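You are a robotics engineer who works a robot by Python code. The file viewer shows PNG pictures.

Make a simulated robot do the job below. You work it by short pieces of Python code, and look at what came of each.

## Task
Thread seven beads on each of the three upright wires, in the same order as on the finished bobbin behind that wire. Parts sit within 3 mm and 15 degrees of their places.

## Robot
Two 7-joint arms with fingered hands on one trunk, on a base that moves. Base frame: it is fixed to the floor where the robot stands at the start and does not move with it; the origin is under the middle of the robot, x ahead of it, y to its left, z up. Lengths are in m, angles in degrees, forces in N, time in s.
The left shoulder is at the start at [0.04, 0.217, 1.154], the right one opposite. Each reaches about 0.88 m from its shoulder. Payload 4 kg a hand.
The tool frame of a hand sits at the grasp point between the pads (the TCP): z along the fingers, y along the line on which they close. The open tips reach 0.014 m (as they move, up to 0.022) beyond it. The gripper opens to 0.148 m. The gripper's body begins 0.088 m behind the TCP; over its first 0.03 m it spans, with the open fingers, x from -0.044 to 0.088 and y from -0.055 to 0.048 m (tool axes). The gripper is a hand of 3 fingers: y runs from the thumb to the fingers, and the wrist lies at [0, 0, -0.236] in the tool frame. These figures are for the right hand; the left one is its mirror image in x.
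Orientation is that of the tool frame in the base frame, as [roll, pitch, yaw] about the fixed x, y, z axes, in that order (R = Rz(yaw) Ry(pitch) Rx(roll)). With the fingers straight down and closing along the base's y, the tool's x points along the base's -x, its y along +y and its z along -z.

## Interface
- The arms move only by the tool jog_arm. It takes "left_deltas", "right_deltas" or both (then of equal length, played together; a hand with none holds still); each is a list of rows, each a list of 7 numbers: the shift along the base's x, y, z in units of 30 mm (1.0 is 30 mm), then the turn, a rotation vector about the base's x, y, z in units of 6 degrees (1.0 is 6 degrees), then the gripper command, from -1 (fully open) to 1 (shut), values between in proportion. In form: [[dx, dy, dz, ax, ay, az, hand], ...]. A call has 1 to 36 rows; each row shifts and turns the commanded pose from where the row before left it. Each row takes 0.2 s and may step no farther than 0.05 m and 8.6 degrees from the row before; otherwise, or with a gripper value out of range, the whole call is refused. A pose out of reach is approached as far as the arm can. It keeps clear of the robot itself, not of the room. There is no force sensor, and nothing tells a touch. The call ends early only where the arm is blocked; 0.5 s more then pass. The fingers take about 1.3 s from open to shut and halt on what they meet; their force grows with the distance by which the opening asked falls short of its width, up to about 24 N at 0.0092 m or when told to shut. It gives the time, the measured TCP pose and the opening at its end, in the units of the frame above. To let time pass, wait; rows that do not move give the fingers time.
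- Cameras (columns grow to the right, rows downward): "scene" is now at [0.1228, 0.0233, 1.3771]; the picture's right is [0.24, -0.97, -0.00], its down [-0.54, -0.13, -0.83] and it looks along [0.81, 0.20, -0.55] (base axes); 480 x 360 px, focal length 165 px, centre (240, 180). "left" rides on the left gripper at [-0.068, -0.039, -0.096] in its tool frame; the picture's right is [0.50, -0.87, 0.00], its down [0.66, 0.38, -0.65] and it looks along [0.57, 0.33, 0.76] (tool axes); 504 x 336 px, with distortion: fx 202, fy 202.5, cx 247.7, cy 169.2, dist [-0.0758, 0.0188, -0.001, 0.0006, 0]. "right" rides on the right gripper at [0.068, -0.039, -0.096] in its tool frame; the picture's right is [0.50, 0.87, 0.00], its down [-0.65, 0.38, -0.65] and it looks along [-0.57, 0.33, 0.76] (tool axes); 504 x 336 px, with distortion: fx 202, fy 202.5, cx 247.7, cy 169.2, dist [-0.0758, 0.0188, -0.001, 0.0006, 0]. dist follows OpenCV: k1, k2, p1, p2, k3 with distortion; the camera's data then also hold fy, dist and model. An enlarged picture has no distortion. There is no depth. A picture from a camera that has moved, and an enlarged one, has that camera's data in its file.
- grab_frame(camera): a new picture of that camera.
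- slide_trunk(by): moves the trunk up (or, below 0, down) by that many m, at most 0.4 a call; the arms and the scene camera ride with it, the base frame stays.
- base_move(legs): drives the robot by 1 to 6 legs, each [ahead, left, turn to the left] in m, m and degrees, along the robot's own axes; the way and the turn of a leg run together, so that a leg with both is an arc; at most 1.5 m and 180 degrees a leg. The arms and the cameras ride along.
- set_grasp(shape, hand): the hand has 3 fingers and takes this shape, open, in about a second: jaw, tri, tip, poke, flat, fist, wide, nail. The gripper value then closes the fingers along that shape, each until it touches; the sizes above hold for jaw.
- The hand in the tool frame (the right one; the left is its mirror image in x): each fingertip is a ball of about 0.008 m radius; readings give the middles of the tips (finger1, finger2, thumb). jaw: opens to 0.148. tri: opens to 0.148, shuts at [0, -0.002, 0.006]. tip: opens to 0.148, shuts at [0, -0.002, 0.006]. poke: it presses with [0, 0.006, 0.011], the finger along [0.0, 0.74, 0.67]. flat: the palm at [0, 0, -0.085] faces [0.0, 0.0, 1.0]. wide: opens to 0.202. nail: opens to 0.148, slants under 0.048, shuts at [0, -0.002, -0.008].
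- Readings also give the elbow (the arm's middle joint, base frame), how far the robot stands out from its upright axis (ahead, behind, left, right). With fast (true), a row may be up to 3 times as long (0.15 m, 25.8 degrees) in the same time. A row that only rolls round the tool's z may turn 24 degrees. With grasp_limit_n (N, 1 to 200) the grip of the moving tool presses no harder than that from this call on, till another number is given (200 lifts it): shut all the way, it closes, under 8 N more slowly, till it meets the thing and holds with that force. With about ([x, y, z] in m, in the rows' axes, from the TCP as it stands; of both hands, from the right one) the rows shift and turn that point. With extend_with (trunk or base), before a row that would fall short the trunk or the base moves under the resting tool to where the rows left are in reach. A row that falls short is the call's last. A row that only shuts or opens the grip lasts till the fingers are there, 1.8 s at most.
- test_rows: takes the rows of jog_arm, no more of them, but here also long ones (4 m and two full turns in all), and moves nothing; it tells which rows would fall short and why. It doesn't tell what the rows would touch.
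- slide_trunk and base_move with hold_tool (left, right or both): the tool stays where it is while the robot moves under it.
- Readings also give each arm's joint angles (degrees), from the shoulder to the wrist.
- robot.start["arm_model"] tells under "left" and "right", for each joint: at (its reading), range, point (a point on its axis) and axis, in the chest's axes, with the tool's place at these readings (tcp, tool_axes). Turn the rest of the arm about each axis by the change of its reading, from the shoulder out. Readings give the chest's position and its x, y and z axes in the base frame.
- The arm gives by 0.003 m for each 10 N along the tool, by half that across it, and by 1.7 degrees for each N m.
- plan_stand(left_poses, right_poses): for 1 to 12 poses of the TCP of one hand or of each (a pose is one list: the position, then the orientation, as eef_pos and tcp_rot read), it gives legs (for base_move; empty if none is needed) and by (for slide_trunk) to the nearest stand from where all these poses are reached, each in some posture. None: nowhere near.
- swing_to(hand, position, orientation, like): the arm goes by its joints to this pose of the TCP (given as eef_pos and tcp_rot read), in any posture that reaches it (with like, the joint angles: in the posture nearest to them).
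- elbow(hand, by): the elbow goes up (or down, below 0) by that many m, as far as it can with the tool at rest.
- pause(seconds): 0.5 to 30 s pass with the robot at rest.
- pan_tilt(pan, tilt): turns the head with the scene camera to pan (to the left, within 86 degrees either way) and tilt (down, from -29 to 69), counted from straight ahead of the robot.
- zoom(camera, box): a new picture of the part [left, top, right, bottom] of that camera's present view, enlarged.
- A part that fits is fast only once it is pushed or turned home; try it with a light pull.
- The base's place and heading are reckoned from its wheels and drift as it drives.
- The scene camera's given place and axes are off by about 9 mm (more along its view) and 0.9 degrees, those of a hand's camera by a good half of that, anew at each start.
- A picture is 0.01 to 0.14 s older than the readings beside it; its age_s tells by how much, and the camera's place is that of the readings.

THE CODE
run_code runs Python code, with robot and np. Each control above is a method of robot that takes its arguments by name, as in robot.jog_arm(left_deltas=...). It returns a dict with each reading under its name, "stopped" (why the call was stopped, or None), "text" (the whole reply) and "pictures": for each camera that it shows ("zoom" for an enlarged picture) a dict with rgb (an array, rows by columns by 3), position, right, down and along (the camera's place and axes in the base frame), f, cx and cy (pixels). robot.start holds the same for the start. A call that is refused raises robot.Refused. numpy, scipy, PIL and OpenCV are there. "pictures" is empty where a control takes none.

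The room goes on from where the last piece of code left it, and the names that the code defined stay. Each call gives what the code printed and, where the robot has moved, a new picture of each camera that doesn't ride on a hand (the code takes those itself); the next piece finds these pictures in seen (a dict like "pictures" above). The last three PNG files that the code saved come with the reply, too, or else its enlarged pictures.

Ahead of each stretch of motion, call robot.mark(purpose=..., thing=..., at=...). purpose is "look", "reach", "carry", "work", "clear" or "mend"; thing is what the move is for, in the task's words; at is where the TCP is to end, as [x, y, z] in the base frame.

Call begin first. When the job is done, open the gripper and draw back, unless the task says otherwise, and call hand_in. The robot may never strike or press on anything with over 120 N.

Request:
begin()

```text
The code runs in /workdir/runs/start0.
time: 0.0
left_eef_pos: [0.4236, 0.1592, 1.0699]
left_tcp_rot: [180.0, -0.1, -179.9]
left_opening: 0.1479
left_shape: jaw
left_fingertips: [[-0.0707, 0.0409, 0.0054], [0.0715, 0.0408, 0.0054], [0.0005, -0.0817, 0.0063]]
left_joint angles: [109.1, 38.3, -86.0, 113.0, -112.0, 121.9, -55.3]
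left_elbow: [0.3276, 0.42, 1.2581]
right_eef_pos: [0.4158, -0.1772, 1.1165]
right_tcp_rot: [179.9, -0.2, 180.0]
right_opening: 0.1479
right_shape: jaw
right_fingertips: [[0.0714, 0.0413, 0.0053], [-0.0706, 0.0404, 0.0062], [0.0, -0.0814, 0.006]]
right_joint angles: [109.1, 39.1, -76.9, 110.2, -118.5, 137.2, 114.5]
right_elbow: [0.3223, -0.4239, 1.2607]
trunk travel left (down, up): [-0.325, 0.181]
robot x, y, heading: [0.0008, -0.0031, -0.0]
stands out: [0.518, 0.276, 0.484, 0.494]
chest position: [0.005, -0.0013, 1.1537]
chest axes: [[1.0, 0.0, -0.0044], [0.0, 1.0, 0.0001], [0.0044, -0.0001, 1.0]]
head pan, tilt: [13.6, 33.4]
at 0 s; pictures: scene
```

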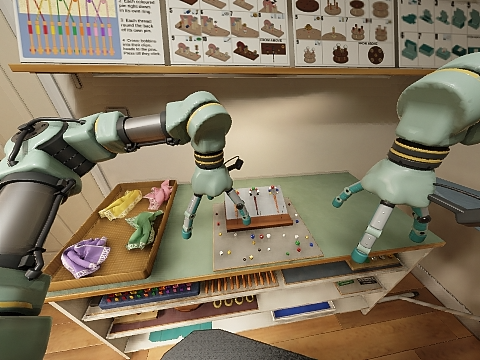

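```python
from PIL import Image
print(robot.start.keys())
print(robot.start["arm_model"])
def save(p,name,s=1):
    im=Image.fromarray(p['rgb'])
    if s!=1: im=im.resize((int(im.width*s),int(im.height*s)),Image.LANCZOS)
    im.save(name)
z=robot.zoom(camera="scene",box=[200,175,330,275])
p=z['pictures']['zoom']; print({k:v for k,v in p.items() if k!='rgb'},p['rgb'].shape)
save(p,'z.png',2)
for c in ['left','right']:
    r=robot.grab_frame(camera=c); p=r['pictures'][c]; save(p,c+'.png',2)
    print({k:v for k,v in p.items() if k!='rgb'})
```

```text
dict_keys(['stopped', 'text', 'time', 'left_eef_pos', 'left_tcp_rot', 'left_opening', 'left_shape', 'left_fingertips', 'left_joint angles', 'left_elbow', 'right_eef_pos', 'right_tcp_rot', 'right_opening', 'right_shape', 'right_fingertips', 'right_joint angles', 'right_elbow', 'trunk travel left (down, up)', 'robot x, y, heading', 'stands out', 'chest position', 'chest axes', 'head pan, tilt', 'pictures', 'arm_model'])
{'left': {'at': [109.14, 38.3, -85.97, 112.99, -112.0, 121.94, -55.31], 'range': [[-66.0, 170.0], [-23.0, 147.0], [-147.0, 147.0], [2.0, 144.0], [-164.0, 164.0], [-164.0, 164.0], [-172.0, 172.0]], 'point': [[0.0349, 0.1465, 0.001], [0.0349, 0.2166, 0.001], [0.116, 0.2845, 0.0295], [0.3221, 0.4195, 0.1043], [0.3693, 0.3418, 0.1279], [0.412, 0.16, 0.1559], [0.4125, 0.16, 0.1009]], 'axis': [[0.0, -1.0, 0.0001], [-0.332, 0.0, 0.9433], [-0.7403, -0.6198, -0.2605], [0.3722, -0.0551, -0.9265], [-0.2263, 0.9627, -0.1482], [0.4888, 0.7121, 0.5041], [-0.0079, 0.0, 1.0]], 'slides': [False, False, False, False, False, False, False], 'tcp': [0.4139, 0.16, -0.0798], 'tool_axes': [[-1.0, -0.0003, -0.0079], [-0.0002, 1.0, 0.0001], [0.0079, 0.0, -1.0]]}, 'right': {'at': [109.08, 39.11, -76.94, 110.22, -118.54, 137.22, 114.53],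 'range': [[-66.0, 170.0], [-23.0, 147.0], [-147.0, 147.0], [2.0, 144.0], [-164.0, 164.0], [-164.0, 164.0], [-172.0, 172.0]], 'point': [[0.0349, -0.1464, 0.001], [0.0349, -0.2165, 0.001], [0.1151, -0.2856, 0.0291], [0.3175, -0.4242, 0.1073], [0.363, -0.3517, 0.1458], [0.4048, -0.1765, 0.2028], [0.4052, -0.1765, 0.1478]], 'axis': [[0.0, -1.0, 0.0001], [0.331, 0.0, -0.9436], [0.7322, -0.6308, 0.2569], [-0.457, -0.1753, 0.872], [0.2208, 0.9273, 0.3021], [-0.3559, 0.7878, -0.5026], [0.0075, 0.0003, -1.0]], 'slides': [False, False, False, False, False, False, False], 'tcp': [0.4065, -0.1764, -0.0328], 'tool_axes': [[-1.0, -0.0003, -0.0075], [-0.0003, 1.0, 0.0003], [0.0075, 0.0003, -1.0]]}}
{'position': array([0.1228, 0.0233, 1.3771]), 'right': array([ 0.2351, -0.972 , -0.0011]), 'down': array([-0.5389, -0.1294, -0.8324]), 'along': array([ 0.8089,  0.1963, -0.5542]), 'f': 594.0, 'cx': 150.0, 'cy': 18.0, 'age_s': 0.039} (360, 480, 3)
{'position': array([0.4898, 0.1221, 1.167 ]), 'right': array([-0.4993, -0.8664, -0.0012]), 'down': array([-0.6557,  0.377 ,  0.6543]), 'along': array([-0.5665,  0.3274, -0.7563]), 'f': 202.0, 'cx': 247.7, 'cy': 169.2, 'fy': 202.5, 'dist': array([-0.0758,  0.0188, -0.001 ,  0.0006,  0.    ]), 'model': 'radial', 'age_s': 0.041}
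{'position': array([ 0.3495, -0.2151,  1.2127]), 'right': array([-0.5006,  0.8657,  0.001 ]), 'down': array([0.6558, 0.3784, 0.6531]), 'along': array([ 0.5651,  0.3277, -0.7573]), 'f': 202.0, 'cx': 247.7, 'cy': 169.2, 'fy': 202.5, 'dist': array([-0.0758,  0.0188, -0.001 ,  0.0006,  0.    ]), 'model': 'radial', 'age_s': 0.017}
at 0 s; pictures: z.png, left.png, right.png
```

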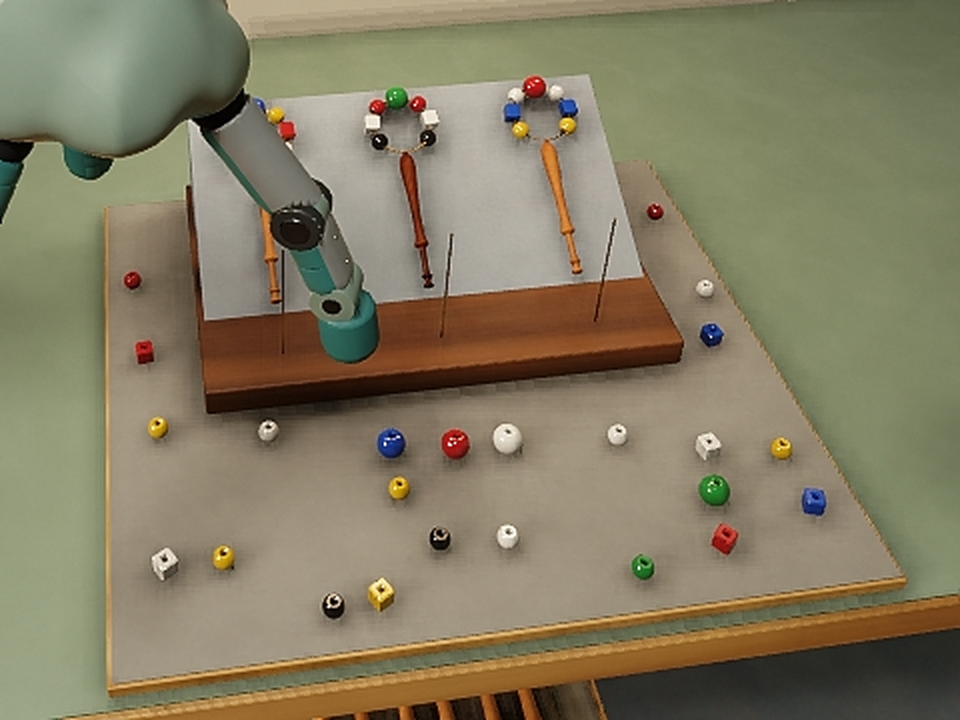

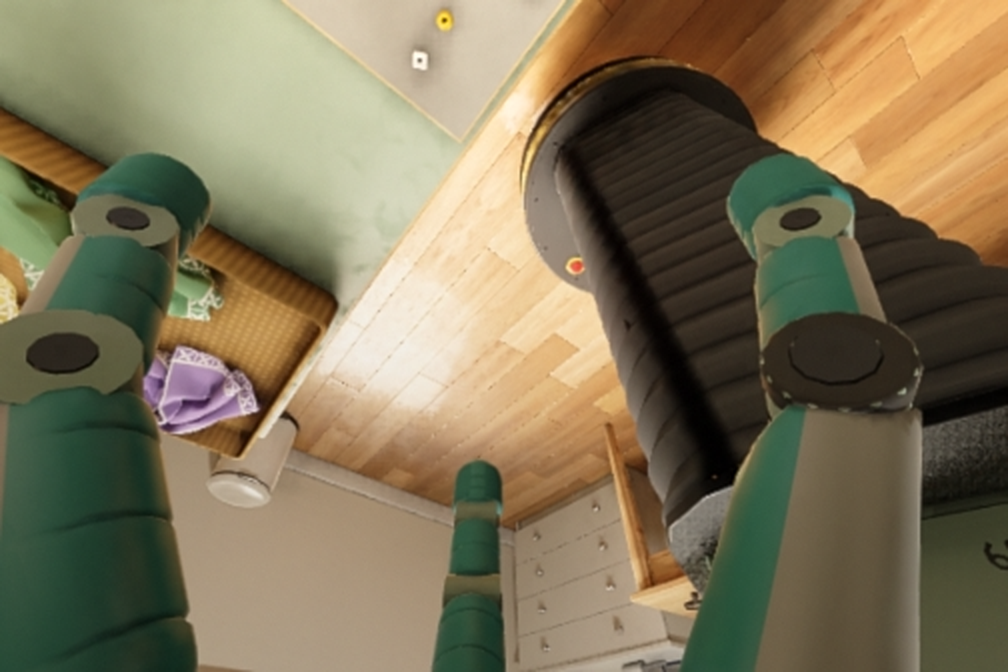

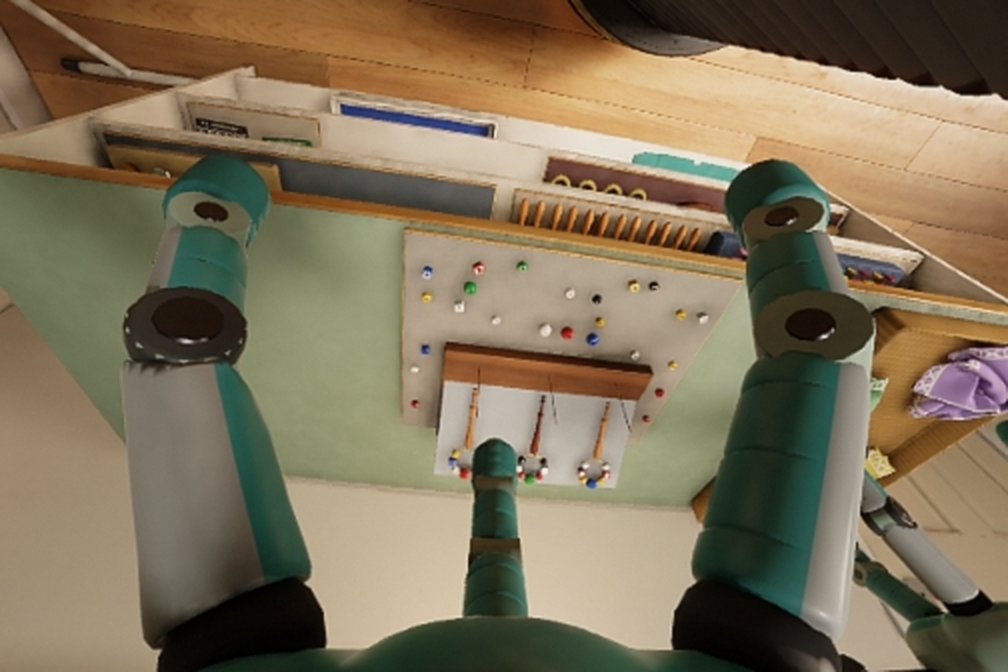

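```python
import pickle
def zoom(cam,box,name=None,s=2):
    p=robot.zoom(camera=cam,box=box)['pictures']['zoom']
    if name: save(p,name,s)
    return p
pz1=zoom('scene',[222,180,292,232],'a.png')
pz2=zoom('right',[215,185,325,258],'b.png')
pz3=zoom('right',[195,105,385,232],'c.png')
for p in (pz1,pz2,pz3): print({k:v for k,v in p.items() if k!='rgb'},p['rgb'].shape)
```

```text
{'position': array([0.1228, 0.0233, 1.3771]), 'right': array([ 0.2351, -0.972 , -0.0011]), 'down': array([-0.5389, -0.1294, -0.8324]), 'along': array([ 0.8089,  0.1963, -0.5542]), 'f': 1131.3, 'cx': 123.4, 'cy': 1.7, 'age_s': 0.039} (360, 480, 3)
{'position': array([ 0.3495, -0.2151,  1.2127]), 'right': array([-0.5006,  0.8657,  0.001 ]), 'down': array([0.6558, 0.3784, 0.6531]), 'along': array([ 0.5651,  0.3277, -0.7573]), 'f': 891.6, 'cx': 150.7, 'cy': -69.8, 'age_s': 0.017} (332, 504, 3)
{'position': array([ 0.3495, -0.2151,  1.2127]), 'right': array([-0.5006,  0.8657,  0.001 ]), 'down': array([0.6558, 0.3784, 0.6531]), 'along': array([ 0.5651,  0.3277, -0.7573]), 'f': 508.8, 'cx': 139.5, 'cy': 167.2, 'age_s': 0.017} (332, 504, 3)
at 0 s; pictures: a.png, b.png, c.png
```

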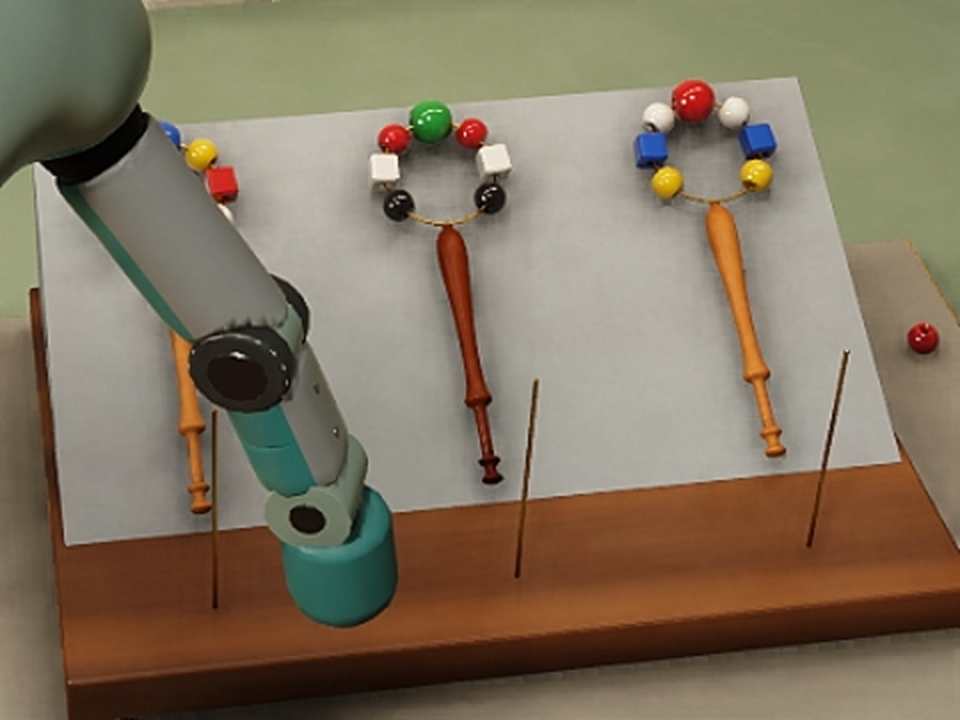

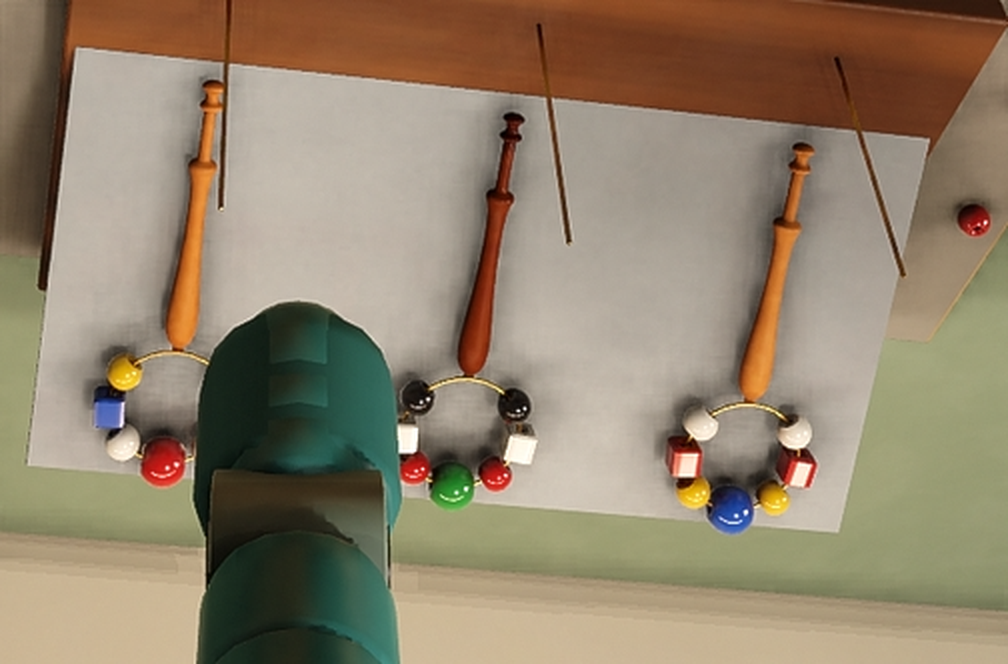

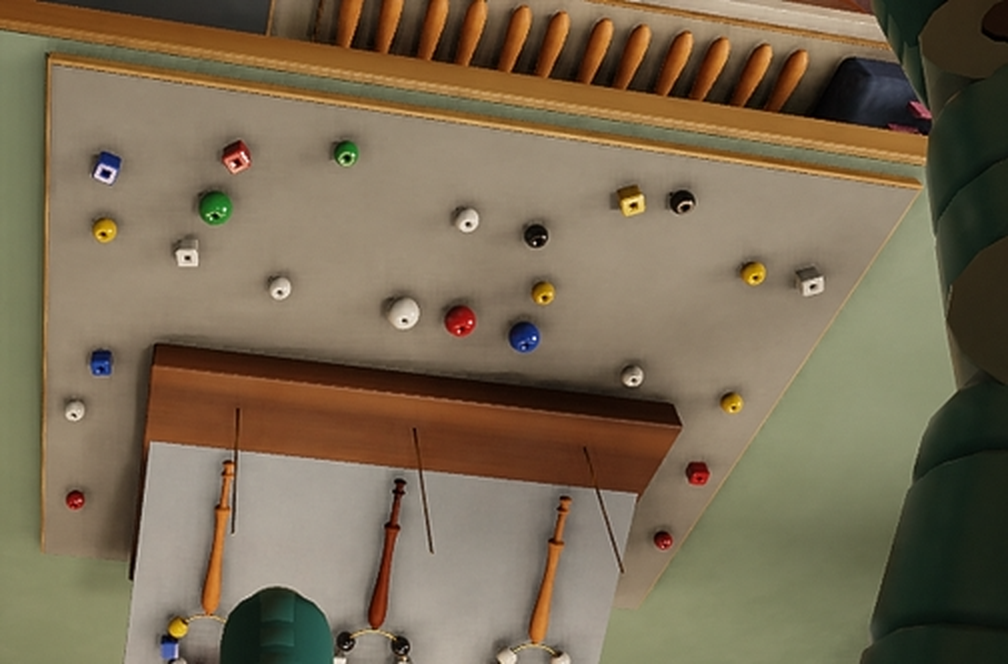

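```python
import cv2
from scipy.spatial.transform import Rotation as Rot
from scipy.optimize import least_squares
np.set_printoptions(precision=4,suppress=True,linewidth=150)
def ray(p,u,v):
    if 'dist' in p:
        K=np.array([[p['f'],0,p['cx']],[0,p['fy'],p['cy']],[0,0,1]])
        x,y=cv2.undistortPoints(np.array([[[u,v]]],float),K,np.array(p['dist']))[0,0]
    else:
        x=(u-p['cx'])/p['f'];y=(v-p['cy'])/p['f']
    d=x*p['right']+y*p['down']+p['along']
    return np.array(p['position']),d/np.linalg.norm(d)
def proj(p,X):
    d=np.array(X)-p['position']
    x=d@p['right']/(d@p['along']);y=d@p['down']/(d@p['along'])
    if 'dist' in p:
        k1,k2,p1,p2,k3=p['dist'];r2=x*x+y*y
        s=1+k1*r2+k2*r2*r2
        x,y=x*s+2*p1*x*y+p2*(r2+2*x*x),y*s+p1*(r2+2*y*y)+2*p2*x*y
        return np.array([p['f']*x+p['cx'],p['fy']*y+p['cy']])
    return np.array([p['f']*x+p['cx'],p['f']*y+p['cy']])
def tri(rays):
    A=np.zeros((3,3));b=np.zeros(3)
    for o,d in rays:
        M=np.eye(3)-np.outer(d,d);A+=M;b+=M@o
    X=np.linalg.solve(A,b)
    return X,[np.linalg.norm(np.cross(X-o,d)) for o,d in rays]
pz0=z['pictures']['zoom']
B={ # name: (scene zoom px (2x), right zoom px(2x))
'r1':((132,280),(663,540)),'rc1':((145,352),(698,473)),'y1':((157,428),(732,402)),'w1':((268,431),(632,376)),
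'B':((391,443),(524,337)),'R':((455,444),(460,320)),'W':((508,438),(403,313)),'y2':((399,488),(543,292)),
'k1':((440,538),(536,236)),'w2':((508,536),(467,220)),'wc1':((165,563),(810,281)),'y3':((223,557),(753,273)),
'k2':((333,605),(682,202)),'yc':((381,594),(631,200)),'w3':((617,435),(280,288)),'wc2':((708,445),(187,252)),
'y4':((781,448),(105,230)),'G':((714,490),(215,207)),'bc1':((814,501),(106,168)),'rc2':((725,538),(236,157)),
'g':((643,567),(346,153)),'bc2':((711,334),(101,362)),'w4':((705,288),(74,410)),'r2':((655,212),(75,499)),
'baseL':((283,353),(585,447)),'baseM':((442,337),(414,428)),'baseR':((596,321),(238,408)),
'tipL':((283,250),(623,572)),'tipM':((452,234),(432,552)),'tipR':((615,219),(234,533))}
P0={}
for k,(a,b) in B.items():
    X,e=tri([ray(pz0,a[0]/2,a[1]/2),ray(pz3,b[0]/2,b[1]/2)])
    P0[k]=X;print(k,X,np.round(e[0]*2000,1))
```

```text
r1 [0.6875 0.2814 0.7789] 23.7
rc1 [0.6252 0.2496 0.7816] 23.2
y1 [0.5709 0.2228 0.7801] 22.9
w1 [0.5832 0.1557 0.7822] 23.1
B [0.5889 0.0809 0.7861] 22.5
R [0.5969 0.0435 0.786 ] 22.1
W [0.607  0.0131 0.788 ] 22.0
y2 [0.561  0.0716 0.7833] 22.0
k1 [0.5341 0.0444 0.7841] 22.2
w2 [0.5434 0.0078 0.785 ] 21.9
wc1 [0.4849 0.1887 0.7827] 22.6
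y3 [0.4962 0.159  0.7823] 22.8
k2 [0.4825 0.0944 0.7829] 22.2
yc [0.4936 0.0707 0.7844] 22.2
w3 [ 0.6274 -0.0508  0.7846] 22.0
wc2 [ 0.6314 -0.1037  0.7851] 20.6
y4 [ 0.6392 -0.1457  0.7857] 21.1
G [ 0.5989 -0.1049  0.7868] 20.9
bc1 [ 0.6063 -0.1603  0.7849] 21.2
rc2 [ 0.5699 -0.1093  0.7849] 21.1
g [ 0.542  -0.065   0.7842] 21.5
bc2 [ 0.7223 -0.1106  0.7858] 21.0
w4 [ 0.7639 -0.1088  0.7867] 21.3
r2 [ 0.8369 -0.077   0.7863] 22.4
baseL [0.6308 0.1577 0.7982] 22.5
baseM [0.6664 0.061  0.7998] 22.5
baseR [ 0.7004 -0.0348  0.8026] 21.9
tipL [0.6302 0.156  0.8878] 21.4
tipM [0.6647 0.0598 0.8896] 20.3
tipR [ 0.6975 -0.0352  0.8927] 20.3
at 0 s; pictures: none, as the robot has not moved
```

```python
pl1=zoom('left',[174,0,258,56],'a.png')
pr1=zoom('right',[255,150,339,206],'b.png')
pr2=zoom('right',[60,60,180,140],'c.png')
for p in (pl1,pr1,pr2): print({k:v for k,v in p.items() if k!='rgb'},p['rgb'].shape)
print(robot.start['text'])
print(robot.start['right_eef_pos'],robot.start['right_tcp_rot'])
```

```text
{'position': array([0.4898, 0.1221, 1.167 ]), 'right': array([-0.4993, -0.8664, -0.0012]), 'down': array([-0.6557,  0.377 ,  0.6543]), 'along': array([-0.5665,  0.3274, -0.7563]), 'f': 1069.9, 'cx': 429.9, 'cy': 942.8, 'age_s': 0.041} (332, 504, 3)
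{'position': array([ 0.3495, -0.2151,  1.2127]), 'right': array([-0.5006,  0.8657,  0.001 ]), 'down': array([0.6558, 0.3784, 0.6531]), 'along': array([ 0.5651,  0.3277, -0.7573]), 'f': 1179.5, 'cx': -40.7, 'cy': 113.2, 'age_s': 0.017} (332, 504, 3)
{'position': array([ 0.3495, -0.2151,  1.2127]), 'right': array([-0.5006,  0.8657,  0.001 ]), 'down': array([0.6558, 0.3784, 0.6531]), 'along': array([ 0.5651,  0.3277, -0.7573]), 'f': 764.8, 'cx': 762.8, 'cy': 442.0, 'age_s': 0.017} (332, 504, 3)
time: 0.0
left_eef_pos: [0.4236, 0.1592, 1.0699]
left_tcp_rot: [180.0, -0.1, -179.9]
left_opening: 0.1479
left_shape: jaw
left_fingertips: [[-0.0707, 0.0409, 0.0054], [0.0715, 0.0408, 0.0054], [0.0005, -0.0817, 0.0063]]
left_joint angles: [109.1, 38.3, -86.0, 113.0, -112.0, 121.9, -55.3]
left_elbow: [0.3276, 0.42, 1.2581]
right_eef_pos: [0.4158, -0.1772, 1.1165]
right_tcp_rot: [179.9, -0.2, 180.0]
right_opening: 0.1479
right_shape: jaw
right_fingertips: [[0.0714, 0.0413, 0.0053], [-0.0706, 0.0404, 0.0062], [0.0, -0.0814, 0.006]]
right_joint angles: [109.1, 39.1, -76.9, 110.2, -118.5, 137.2, 114.5]
right_elbow: [0.3223, -0.4239, 1.2607]
trunk travel left (down, up): [-0.325, 0.181]
robot x, y, heading: [0.0008, -0.0031, -0.0]
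stands out: [0.518, 0.276, 0.484, 0.494]
chest position: [0.005, -0.0013, 1.1537]
chest axes: [[1.0, 0.0, -0.0044], [0.0, 1.0, 0.0001], [0.0044, -0.0001, 1.0]]
head pan, tilt: [13.6, 33.4]
[0.4158, -0.1772, 1.1165] [179.9, -0.2, 180.0]
at 0 s; pictures: a.png, b.png, c.png
```

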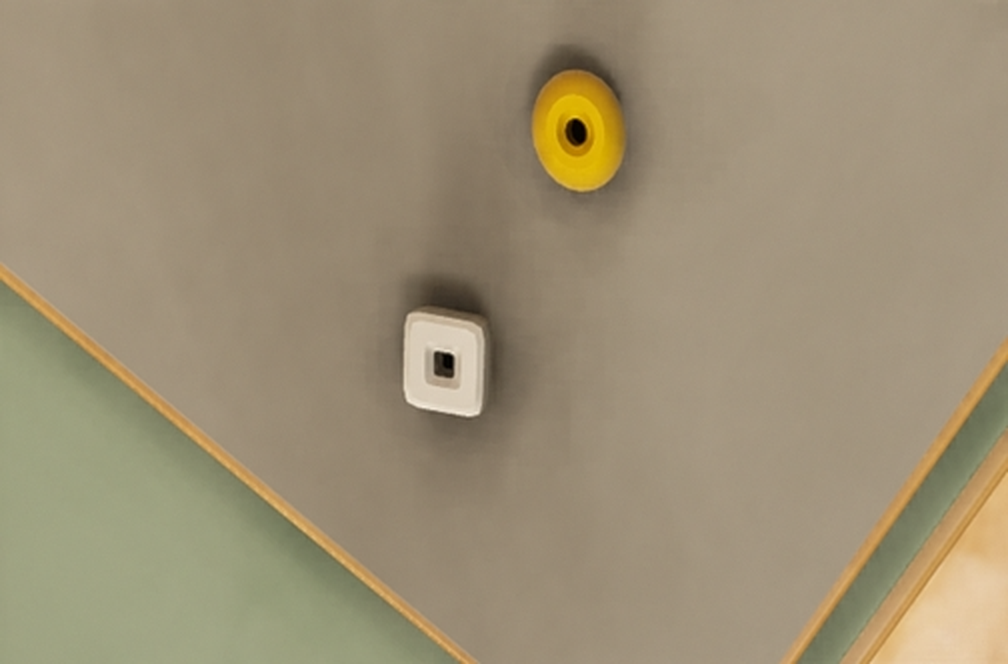

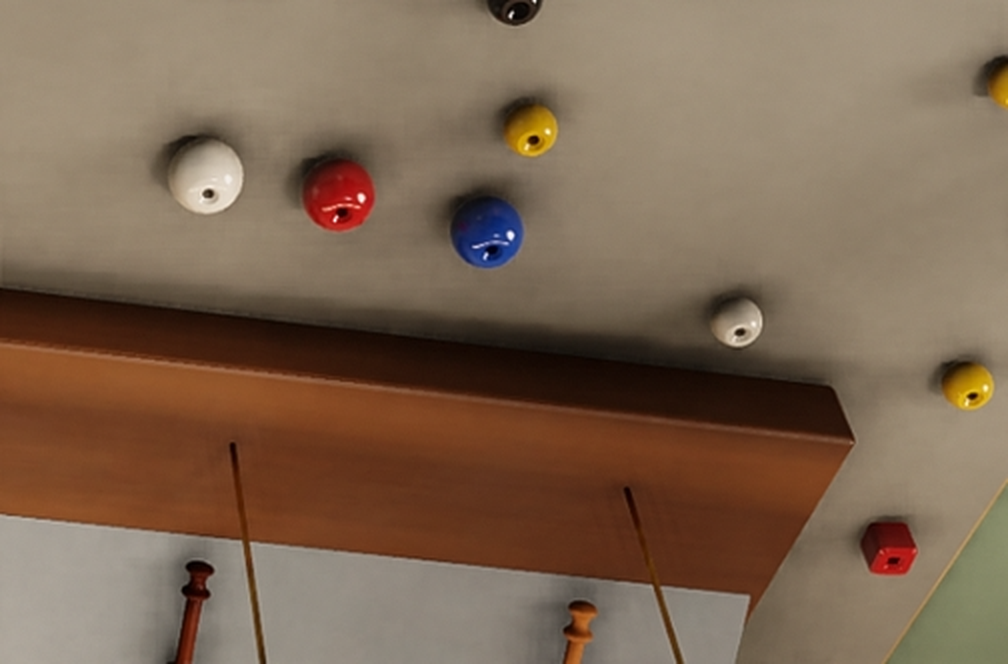

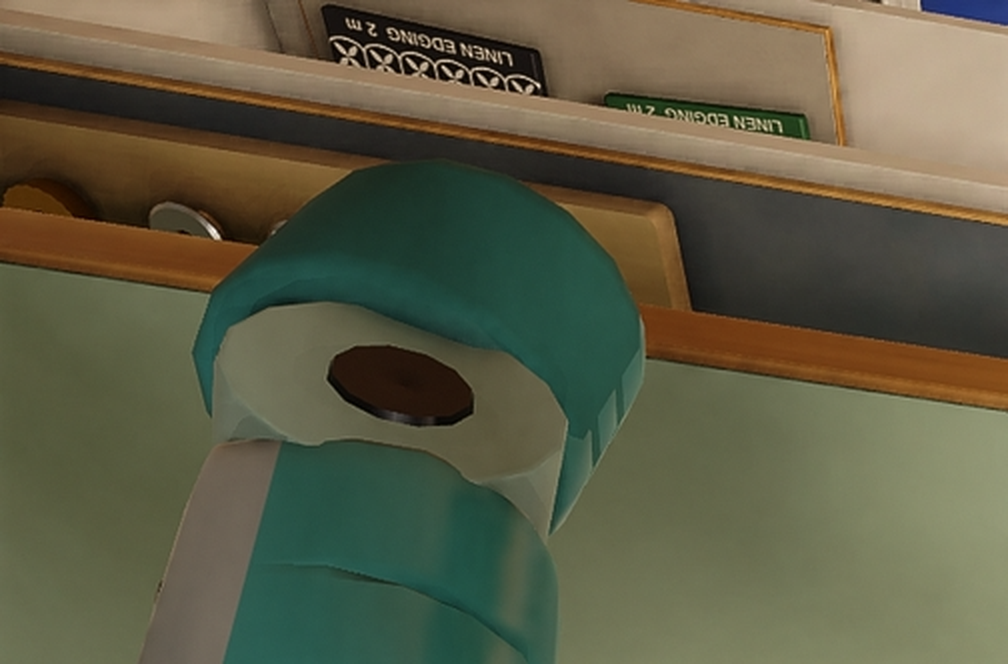

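```python
obs=[]
for k,(a,b) in B.items():
    obs.append((k,'scene',pz0,np.array(a)/2)); obs.append((k,'right',pz3,np.array(b)/2))
ex={'cTR':((590,75),pz2,(28,465)),'cBR':((642,277),pz2,(77,47)),'cBL':((205,320),pz2,(929,138)),
    'bFL':((206,395),pz3,(682,425)),'bFR':((683,345),pz3,(153,365)),'mFL':((108,689),pz3,(922,182)),'mFR':((906,578),pz3,(48,57)),
    'mBR':((649,161),pz3,(42,549)),'mBL':((105,208),pz3,(638,607))}
for k,(a,p,b) in ex.items():
    obs.append((k,'scene',pz0,np.array(a)/2)); obs.append((k,'right',p,np.array(b)/2))
obs.append(('y3','left',pl1,np.array([578,131])/2));obs.append(('wc1','left',pl1,np.array([447,362])/2))
names=sorted(set(o[0] for o in obs))
def corr(p,c):
    Rc=np.array([p['right'],p['down'],p['along']]).T
    q=dict(p);R2=Rc@Rot.from_rotvec(c[3:]).as_matrix()
    q['position']=p['position']+Rc@c[:3];q['right'],q['down'],q['along']=R2.T
    return q
cams=['scene','right','left']
x0=np.r_[np.zeros(18),np.concatenate([tri([ray(p,*uv) for kk,c,p,uv in obs if kk==k])[0] for k in names])]
small=['r1','y1','w1','y2','k1','w2','y3','k2','w3','y4','g','w4','r2']
def res(x):
    C={c:x[6*i:6*i+6] for i,c in enumerate(cams)};X=dict(zip(names,x[18:].reshape(-1,3)))
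    r=[(proj(corr(p,C[c]),X[k])-uv)/0.5 for k,c,p,uv in obs]
    for c,s in zip(cams,[1,.55,.55]): r.append(C[c]/np.r_[[.009*s]*3,[np.radians(.9)*s]*3])
    zs=np.array([X[k][2] for k in small]);r.append((zs-zs.mean())/0.0003)
    for w in 'LMR': r.append((X['tip'+w][:2]-X['base'+w][:2])/0.0005)
    return np.concatenate(r)
s=least_squares(res,x0,loss='soft_l1');print(s.cost)
C0={c:s.x[6*i:6*i+6] for i,c in enumerate(cams)};P0=dict(zip(names,s.x[18:].reshape(-1,3)))
for c in cams: print(c,C0[c][:3]*1000,np.degrees(C0[c][3:]))
t=P0['baseL']-P0['baseR'];t[2]=0;t/=np.linalg.norm(t);n=np.array([t[1],-t[0],0]);print(n,np.degrees(np.arctan2(n[1],n[0])))
for k in names: print(k,P0[k],'n,t',round(P0[k]@n,4),round(P0[k]@t,4))
def onz(p,u,v,zz):
    o,d=ray(p,u,v);return o+d*(zz-o[2])/d[2]
ps=corr(robot.start['pictures']['scene'],C0['scene'])
for uv in [(47,297),(213,277),(444,243),(350,172)]:
    X=onz(ps,*uv,0.775);print(uv,X,X@n,X@t)
pl=corr(robot.grab_frame(camera='left')['pictures']['left'],C0['left'])
for zz in (0.05,0.15,0.25):
    print(zz,[onz(pl,u/2,v/2,zz)[:2] for u,v in [(523,190),(540,110),(600,65),(660,55),(720,80),(560,275)]])
```

```text
12.083126933373698
scene [ -2.8086 -11.0405   5.676 ] [1.0705 0.288  0.1968]
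right [ 0.2654 -0.0906 -3.8885] [-0.5246  0.4302 -0.0802]
left [ 0.576  -2.4156  2.691 ] [0.0335 0.0387 0.0707]
[0.9352 0.3541 0.    ] 20.735620136743414
B [0.5915 0.0825 0.8064] n,t 0.5824 -0.1323
G [ 0.6013 -0.1002  0.8062] n,t 0.5268 -0.3066
R [0.5996 0.0458 0.8059] n,t 0.577 -0.1695
W [0.6097 0.0159 0.8075] n,t 0.5759 -0.201
bFL [0.5924 0.1956 0.8168] n,t 0.6233 -0.0268
bFR [ 0.6995 -0.0848  0.8175] n,t 0.6241 -0.327
baseL [0.6322 0.1574 0.8199] n,t 0.647 -0.0766
baseM [0.6684 0.0632 0.8195] n,t 0.6475 -0.1776
baseR [ 0.7034 -0.0308  0.8204] n,t 0.647 -0.2779
bc1 [ 0.6079 -0.1546  0.8052] n,t 0.5138 -0.3598
bc2 [ 0.7254 -0.1056  0.8035] n,t 0.641 -0.3556
cBL [0.6481 0.2133 0.819 ] n,t 0.6816 -0.03
cBR [ 0.7537 -0.06    0.8183] n,t 0.6836 -0.323
cTR [ 0.8754 -0.0128  0.8931] n,t 0.8142 -0.3219
g [ 0.5452 -0.0612  0.8039] n,t 0.4882 -0.2502
k1 [0.5376 0.0463 0.8039] n,t 0.5192 -0.147
k2 [0.4864 0.0949 0.8038] n,t 0.4885 -0.0835
mBL [0.7581 0.3259 0.7982] n,t 0.8244 0.0364
mBR [ 0.9065 -0.0692  0.7988] n,t 0.8233 -0.3857
mFL [0.4224 0.1948 0.7955] n,t 0.464 0.0326
mFR [ 0.5737 -0.1985  0.7982] n,t 0.4662 -0.3888
r1 [0.6865 0.278  0.8039] n,t 0.7404 0.017
r2 [ 0.8405 -0.0722  0.8039] n,t 0.7605 -0.3651
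rc1 [0.6256 0.2469 0.8055] n,t 0.6725 0.0094
rc2 [ 0.5723 -0.1046  0.8049] n,t 0.4982 -0.3005
tipL [0.6323 0.1572 0.9057] n,t 0.647 -0.0768
tipM [0.6684 0.0631 0.9053] n,t 0.6475 -0.1777
tipR [ 0.7034 -0.0308  0.906 ] n,t 0.647 -0.2778
w1 [0.5854 0.1555 0.8039] n,t 0.6025 -0.0618
w2 [0.5472 0.0106 0.8039] n,t 0.5155 -0.1839
w3 [ 0.6299 -0.0469  0.8039] n,t 0.5725 -0.2669
w4 [ 0.7674 -0.1038  0.8039] n,t 0.6809 -0.3688
wc1 [0.4886 0.1875 0.8044] n,t 0.5233 0.0024
wc2 [ 0.6338 -0.099   0.8042] n,t 0.5577 -0.317
y1 [0.5722 0.2203 0.8038] n,t 0.6132 0.0035
y2 [0.5638 0.073  0.8039] n,t 0.5532 -0.1313
y3 [0.4998 0.1579 0.8039] n,t 0.5233 -0.0293
y4 [ 0.6419 -0.1403  0.8039] n,t 0.5506 -0.3585
yc [0.4976 0.0719 0.8046] n,t 0.4908 -0.109
(47, 297) [0.2292 0.6962 0.775 ] 0.4608218073025278 0.5699563410823902
(213, 277) [0.4116 0.1939 0.775 ] 0.4536433576833559 0.03563260664365227
(444, 243) [ 0.77   -0.7169  0.775 ] 0.46625260030848575 -0.9431164723975167
(350, 172) [ 1.3504 -0.5195  0.775 ] 1.079008792647137 -0.9639255214140058
0.05 [array([0.0898, 0.2632]), array([0.2491, 0.1322]), array([ 0.2673, -0.0342]), array([ 0.2186, -0.1651]), array([ 0.098 , -0.2799]), array([-0.2149,  0.2878])]
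0.15 [array([0.1257, 0.2505]), array([0.2707, 0.1312]), array([ 0.2872, -0.0202]), array([ 0.2429, -0.1394]), array([ 0.1332, -0.2438]), array([-0.1516,  0.2728])]
0.25 [array([0.1616, 0.2378]), array([0.2923, 0.1303]), array([ 0.3072, -0.0062]), array([ 0.2673, -0.1136]), array([ 0.1684, -0.2078]), array([-0.0883,  0.2579])]
at 0 s; pictures: none, as the robot has not moved
```

```python
pa=zoom('scene',[160,130,280,250],'a.png')
pb=zoom('scene',[320,130,480,270],'b.png')
def eul(R): return Rot.from_matrix(R).as_euler('xyz',degrees=True)
Rdown=np.diag([-1.,1,-1])
def Ryaw(a): return Rot.from_euler('z',a,degrees=True).as_matrix()@Rdown
poses=[list(np.r_[P0[k][:2],0.812])+list(eul(Ryaw(20))) for k in ['r1','r2','wc1','bc1','rc1','w4']]+[list(np.r_[P0[k][:2],0.93])+list(eul(Ryaw(20))) for k in ['tipL','tipR']]
poses=[[float(v) for v in p] for p in poses]
print(robot.plan_stand(right_poses=poses)['text'])
print(robot.plan_stand(left_poses=[poses[i] for i in (0,2,4,6)],right_poses=[poses[i] for i in (1,3,5,7)])['text'])
```

```text
legs: [[0.15, 0.0, 0.0], [0.0, 0.0, 60.0]]
by: 0.0
legs: [[0.225, -0.15, 0.0], [0.0, 0.0, 15.0]]
by: -0.1
at 0 s; pictures: scene, a.png, b.png
```

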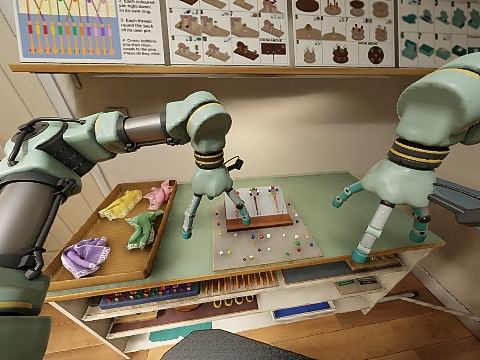

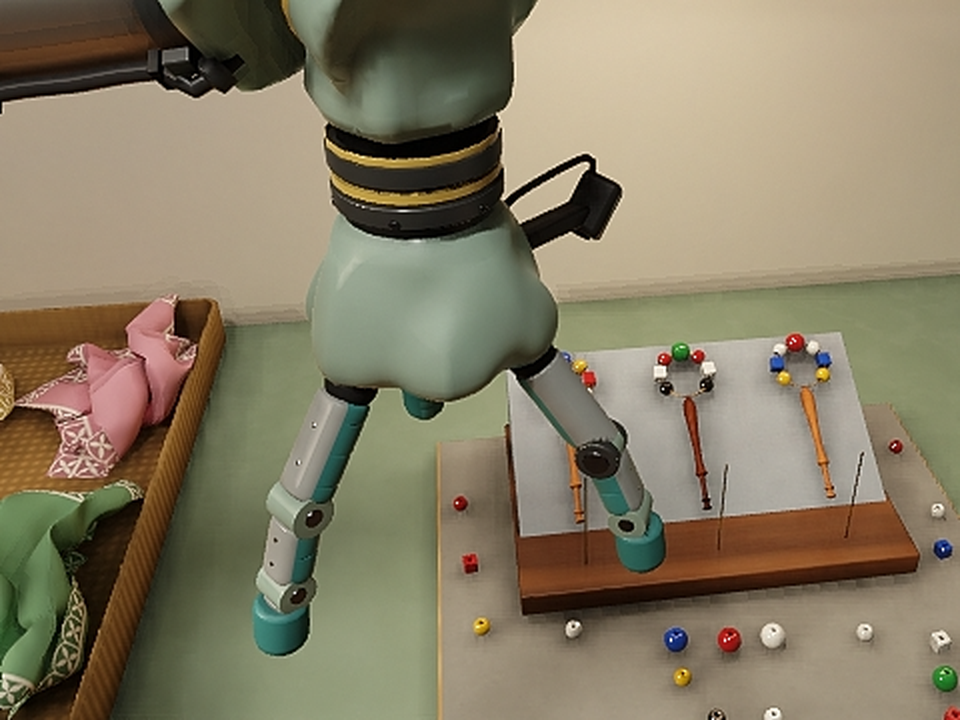

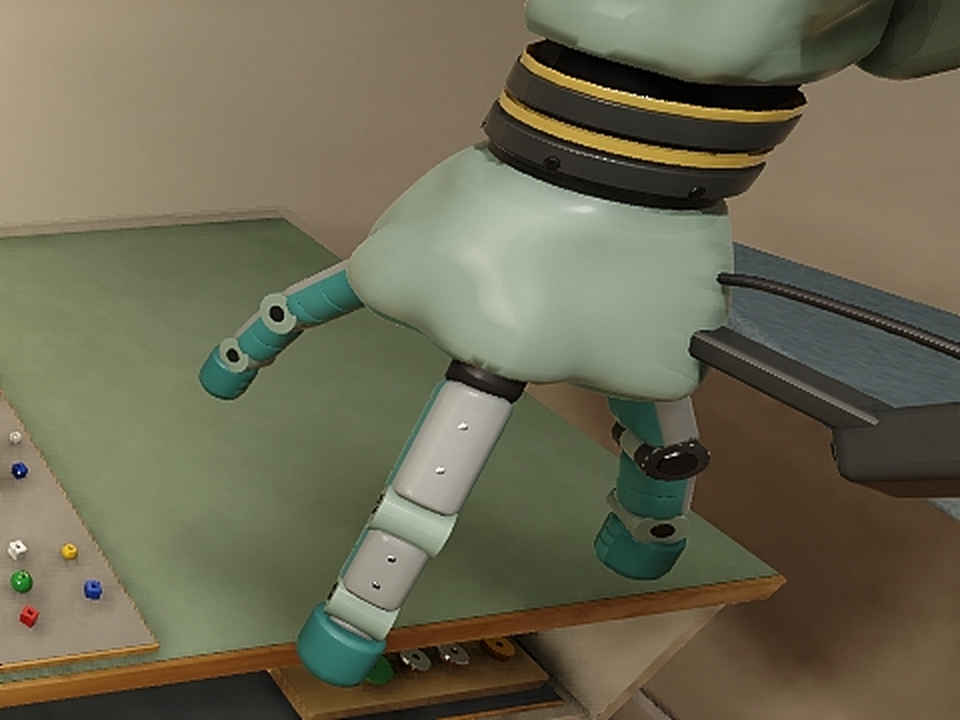

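```python
am=robot.start['arm_model']['right']
def fk(q):
    R=np.eye(3);p=np.zeros(3);pts=[]
    for i in range(7):
        a=np.array(am['axis'][i]);c=np.array(am['point'][i]);pts.append(R@c+p)
        Ri=Rot.from_rotvec(a/np.linalg.norm(a)*np.radians(q[i]-am['at'][i])).as_matrix()
        p=R@(c-Ri@c)+p;R=R@Ri
    return R@np.array(am['tcp'])+p,R@np.array(am['tool_axes']).T,pts
lo,hi=np.array(am['range']).T
def ik(X,Rt,base,q0=None):
    bx,by,h,cz=base;Rb=Rot.from_euler('z',h,degrees=True).as_matrix()
    Xc=Rb.T@(X-np.array([bx,by,cz]));Rc=Rb.T@Rt
    q0=np.array(am['at']) if q0 is None else q0
    def f(q):
        p,R,_=fk(q);return np.r_[(p-Xc)*1000,np.degrees(Rot.from_matrix(R@Rc.T).as_rotvec()),0.002*(q-q0)]
    s=least_squares(f,np.clip(q0,lo+3,hi-3),bounds=(lo+2,hi-2))
    return s.x,np.abs(s.fun[:6]).max(),Rb@fk(s.x)[2][3]+[bx,by,cz]
for k,zz in [('r1',.812),('r2',.812),('k2',.812),('g',.812),('bc1',.812),('wc1',.812),('k2',.93),('rc2',.93),('tipL',.93),('tipR',.93)]:
    for yw in (-10,40,80):
        q,e,el=ik(np.r_[P0[k][:2],zz],Ryaw(yw),(0.115,0.016,45,1.154));print(k,zz,yw,np.round(q),round(e,2),el.round(2))
for uv in [(290,455),(510,530),(590,495),(650,600),(240,470)]:
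    X=onz(pl,uv[0]/2,uv[1]/2,0);print('floor',uv,X,X@n,X@t)
pr=corr(robot.grab_frame(camera='right')['pictures']['right'],C0['right'])
for uv,zz in [((250,68),0),((400,217),0.79),((100,172),0.79)]:
    X=onz(pr,uv[0]/2,uv[1]/2,zz);print('r',uv,X,X@n,X@t)
```

```text
r1 0.812 -10 [  72.   29.  -77.   70. -140.  108.  149.] 0.0 [0.63 0.01 1.06]
r1 0.812 40 [  76.   30.  -85.   70. -132.  102.  103.] 0.0 [0.63 0.01 1.08]
r1 0.812 80 [  79.   30.  -90.   69. -127.   98.   65.] 0.0 [0.63 0.01 1.09]
r2 0.812 -10 [  71.   70.  -84.   71. -120.   92.  119.] 0.0 [ 0.63 -0.25  1.11]
r2 0.812 40 [  74.   70.  -89.   71. -117.   91.   69.] 0.0 [ 0.63 -0.25  1.12]
r2 0.812 80 [  77.   70.  -92.   71. -116.   89.   30.] 0.0 [ 0.63 -0.24  1.12]
k2 0.812 -10 [  45.   47.  -58.  135. -162.  135.  170.] 1.81 [ 0.61 -0.15  0.98]
k2 0.812 40 [  65.   51.  -85.  137. -147.  111.  144.] 0.0 [ 0.64 -0.14  1.05]
k2 0.812 80 [  72.   51.  -94.  137. -143.  104.  109.] 0.0 [ 0.65 -0.13  1.08]
g 0.812 -10 [  12.   80.  -33.  142. -144.  102.  170.] 0.0 [ 0.57 -0.34  1.08]
g 0.812 40 [  75.   84. -102.  142. -139.   89.  130.] 0.0 [ 0.59 -0.32  1.13]
g 0.812 80 [  77.   84. -105.  142. -139.   89.   90.] 0.0 [ 0.59 -0.32  1.13]
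bc1 0.812 -10 [  94.  102. -118.  130. -131.   87.  151.] 0.0 [ 0.52 -0.4   1.14]
bc1 0.812 40 [  88.  101. -113.  130. -130.   85.  102.] 0.0 [ 0.52 -0.4   1.14]
bc1 0.812 80 [  84.  101. -109.  130. -130.   83.   63.] 0.0 [ 0.52 -0.4   1.15]
wc1 0.812 -10 [  54.   35.  -65.  120. -162.  134.  170.] 1.73 [ 0.61 -0.06  0.98]
wc1 0.812 40 [  68.   37.  -84.  122. -146.  113.  141.] 0.0 [ 0.64 -0.05  1.04]
wc1 0.812 80 [  74.   38.  -92.  122. -140.  105.  106.] 0.0 [ 0.64 -0.04  1.07]
k2 0.93 -10 [  63.   45.  -53.  141. -154.  154.  170.] 0.0 [ 0.64 -0.1   1.05]
k2 0.93 40 [  80.   51.  -76.  141. -131.  123.  142.] 0.0 [ 0.66 -0.12  1.12]
k2 0.93 80 [  86.   51.  -83.  141. -127.  116.  106.] 0.0 [ 0.66 -0.12  1.14]
rc2 0.93 -10 [ 100.   97.  -96.  142. -126.  114.  152.] 0.0 [ 0.54 -0.38  1.15]
rc2 0.93 40 [  97.   97.  -94.  142. -125.  113.  102.] 0.0 [ 0.54 -0.38  1.15]
rc2 0.93 80 [  95.   97.  -92.  142. -125.  113.   63.] 0.0 [ 0.54 -0.38  1.15]
tipL 0.93 -10 [  80.   50.  -74.  108. -137.  125.  158.] 0.0 [ 0.66 -0.12  1.12]
tipL 0.93 40 [  86.   51.  -83.  108. -129.  116.  113.] 0.0 [ 0.66 -0.12  1.14]
tipL 0.93 80 [  91.   51.  -89.  108. -125.  111.   76.] 0.0 [ 0.66 -0.12  1.16]
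tipR 0.93 -10 [  88.   79.  -86.  111. -126.  113.  140.] 0.0 [ 0.61 -0.29  1.15]
tipR 0.93 40 [  91.   79.  -90.  111. -125.  112.   90.] 0.0 [ 0.61 -0.29  1.16]
tipR 0.93 80 [  94.   79.  -93.  111. -125.  111.   51.] 0.0 [ 0.61 -0.29  1.16]
floor (290, 455) [-0.5421  1.9619  0.    ] 0.1876008576424102 2.026714970343037
floor (510, 530) [-1.8826  1.3783  0.    ] -1.2726433453662869 1.9555880584239869
floor (590, 495) [-1.7057  0.7487  0.    ] -1.3301550818045376 1.3040776089058586
floor (650, 600) [-3.9519  0.9914  0.    ] -3.3448871754435383 2.3263656002955764
floor (240, 470) [-0.5088  2.3443  0.    ] 0.35417160823357763 2.372602724045085
r (250, 68) [ 0.7802 -0.6957  0.    ] 0.4833550779472886 -0.9268323026421561
r (400, 217) [ 0.5666 -0.2083  0.79  ] 0.45616585029960843 -0.39540629054359777
r (100, 172) [ 0.6776 -0.5143  0.79  ] 0.45159349738933235 -0.7208382574504403
at 0 s; pictures: none, as the robot has not moved
```

```python
# keep enlarged start views for later calibration
tiles0={}
for k in names:
    if k in B:
        uv=proj(pr,P0[k]);tiles0[k]=zoom('right',[uv[0]-42,uv[1]-28,uv[0]+42,uv[1]+28])
robot.mark(purpose='reach',thing='beads on the mat',at=[0.51,0.18,1.117])
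r=robot.base_move(legs=[[0.085,-0.02,45]]);print(r['text'])
r=robot.pan_tilt(pan=-42,tilt=50);print(r['text'])
p=robot.grab_frame(camera='right')['pictures']['right'];save(p,'a.png',2)
```

```text
time: 2.6
left_eef_pos: [0.2647, 0.4294, 1.0701]
left_tcp_rot: [-180.0, -0.1, -134.2]
left_opening: 0.1479
left_shape: jaw
left_fingertips: [[-0.0707, 0.0409, 0.0054], [0.0715, 0.0408, 0.0054], [0.0005, -0.0817, 0.0063]]
left_joint angles: [109.1, 38.3, -86.0, 113.0, -112.0, 121.9, -55.3]
left_elbow: [0.012, 0.5374, 1.2558]
right_eef_pos: [0.501, 0.1897, 1.1159]
right_tcp_rot: [179.9, -0.1, -134.3]
right_opening: 0.1479
right_shape: jaw
right_fingertips: [[0.0714, 0.0413, 0.0053], [-0.0706, 0.0404, 0.0062], [0.0, -0.0814, 0.006]]
right_joint angles: [109.1, 39.1, -76.9, 110.3, -118.5, 137.3, 114.6]
right_elbow: [0.6164, -0.0503, 1.2588]
trunk travel left (down, up): [-0.325, 0.181]
robot x, y, heading: [0.081, 0.0144, 45.9]
stands out: [0.518, 0.276, 0.484, 0.494]
chest position: [0.0873, 0.0178, 1.1532]
chest axes: [[0.6967, 0.7173, -0.004], [-0.7173, 0.6967, -0.0001], [0.0027, 0.0029, 1.0]]
head pan, tilt: [13.6, 33.4]
time: 4.2
left_eef_pos: [0.2654, 0.4297, 1.0678]
left_tcp_rot: [-180.0, -0.1, -134.2]
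left_opening: 0.1479
left_shape: jaw
left_fingertips: [[-0.0707, 0.0409, 0.0054], [0.0715, 0.0408, 0.0054], [0.0005, -0.0817, 0.0063]]
left_joint angles: [109.1, 38.2, -86.0, 112.9, -112.0, 121.9, -55.4]
left_elbow: [0.0117, 0.5424, 1.2535]
right_eef_pos: [0.5016, 0.1907, 1.1154]
right_tcp_rot: [179.9, -0.1, -134.3]
right_opening: 0.1479
right_shape: jaw
right_fingertips: [[0.0714, 0.0413, 0.0053], [-0.0706, 0.0404, 0.0062], [0.0, -0.0814, 0.006]]
right_joint angles: [109.0, 39.1, -76.9, 110.2, -118.5, 137.2, 114.5]
right_elbow: [0.6135, -0.0497, 1.261]
trunk travel left (down, up): [-0.325, 0.181]
robot x, y, heading: [0.081, 0.0143, 45.9]
stands out: [0.518, 0.276, 0.483, 0.494]
chest position: [0.0878, 0.0179, 1.1532]
chest axes: [[0.6971, 0.7169, -0.0044], [-0.7169, 0.6971, 0.0001], [0.0032, 0.0031, 1.0]]
head pan, tilt: [-41.9, 50.0]
at 4 s; pictures: scene, a.png
```

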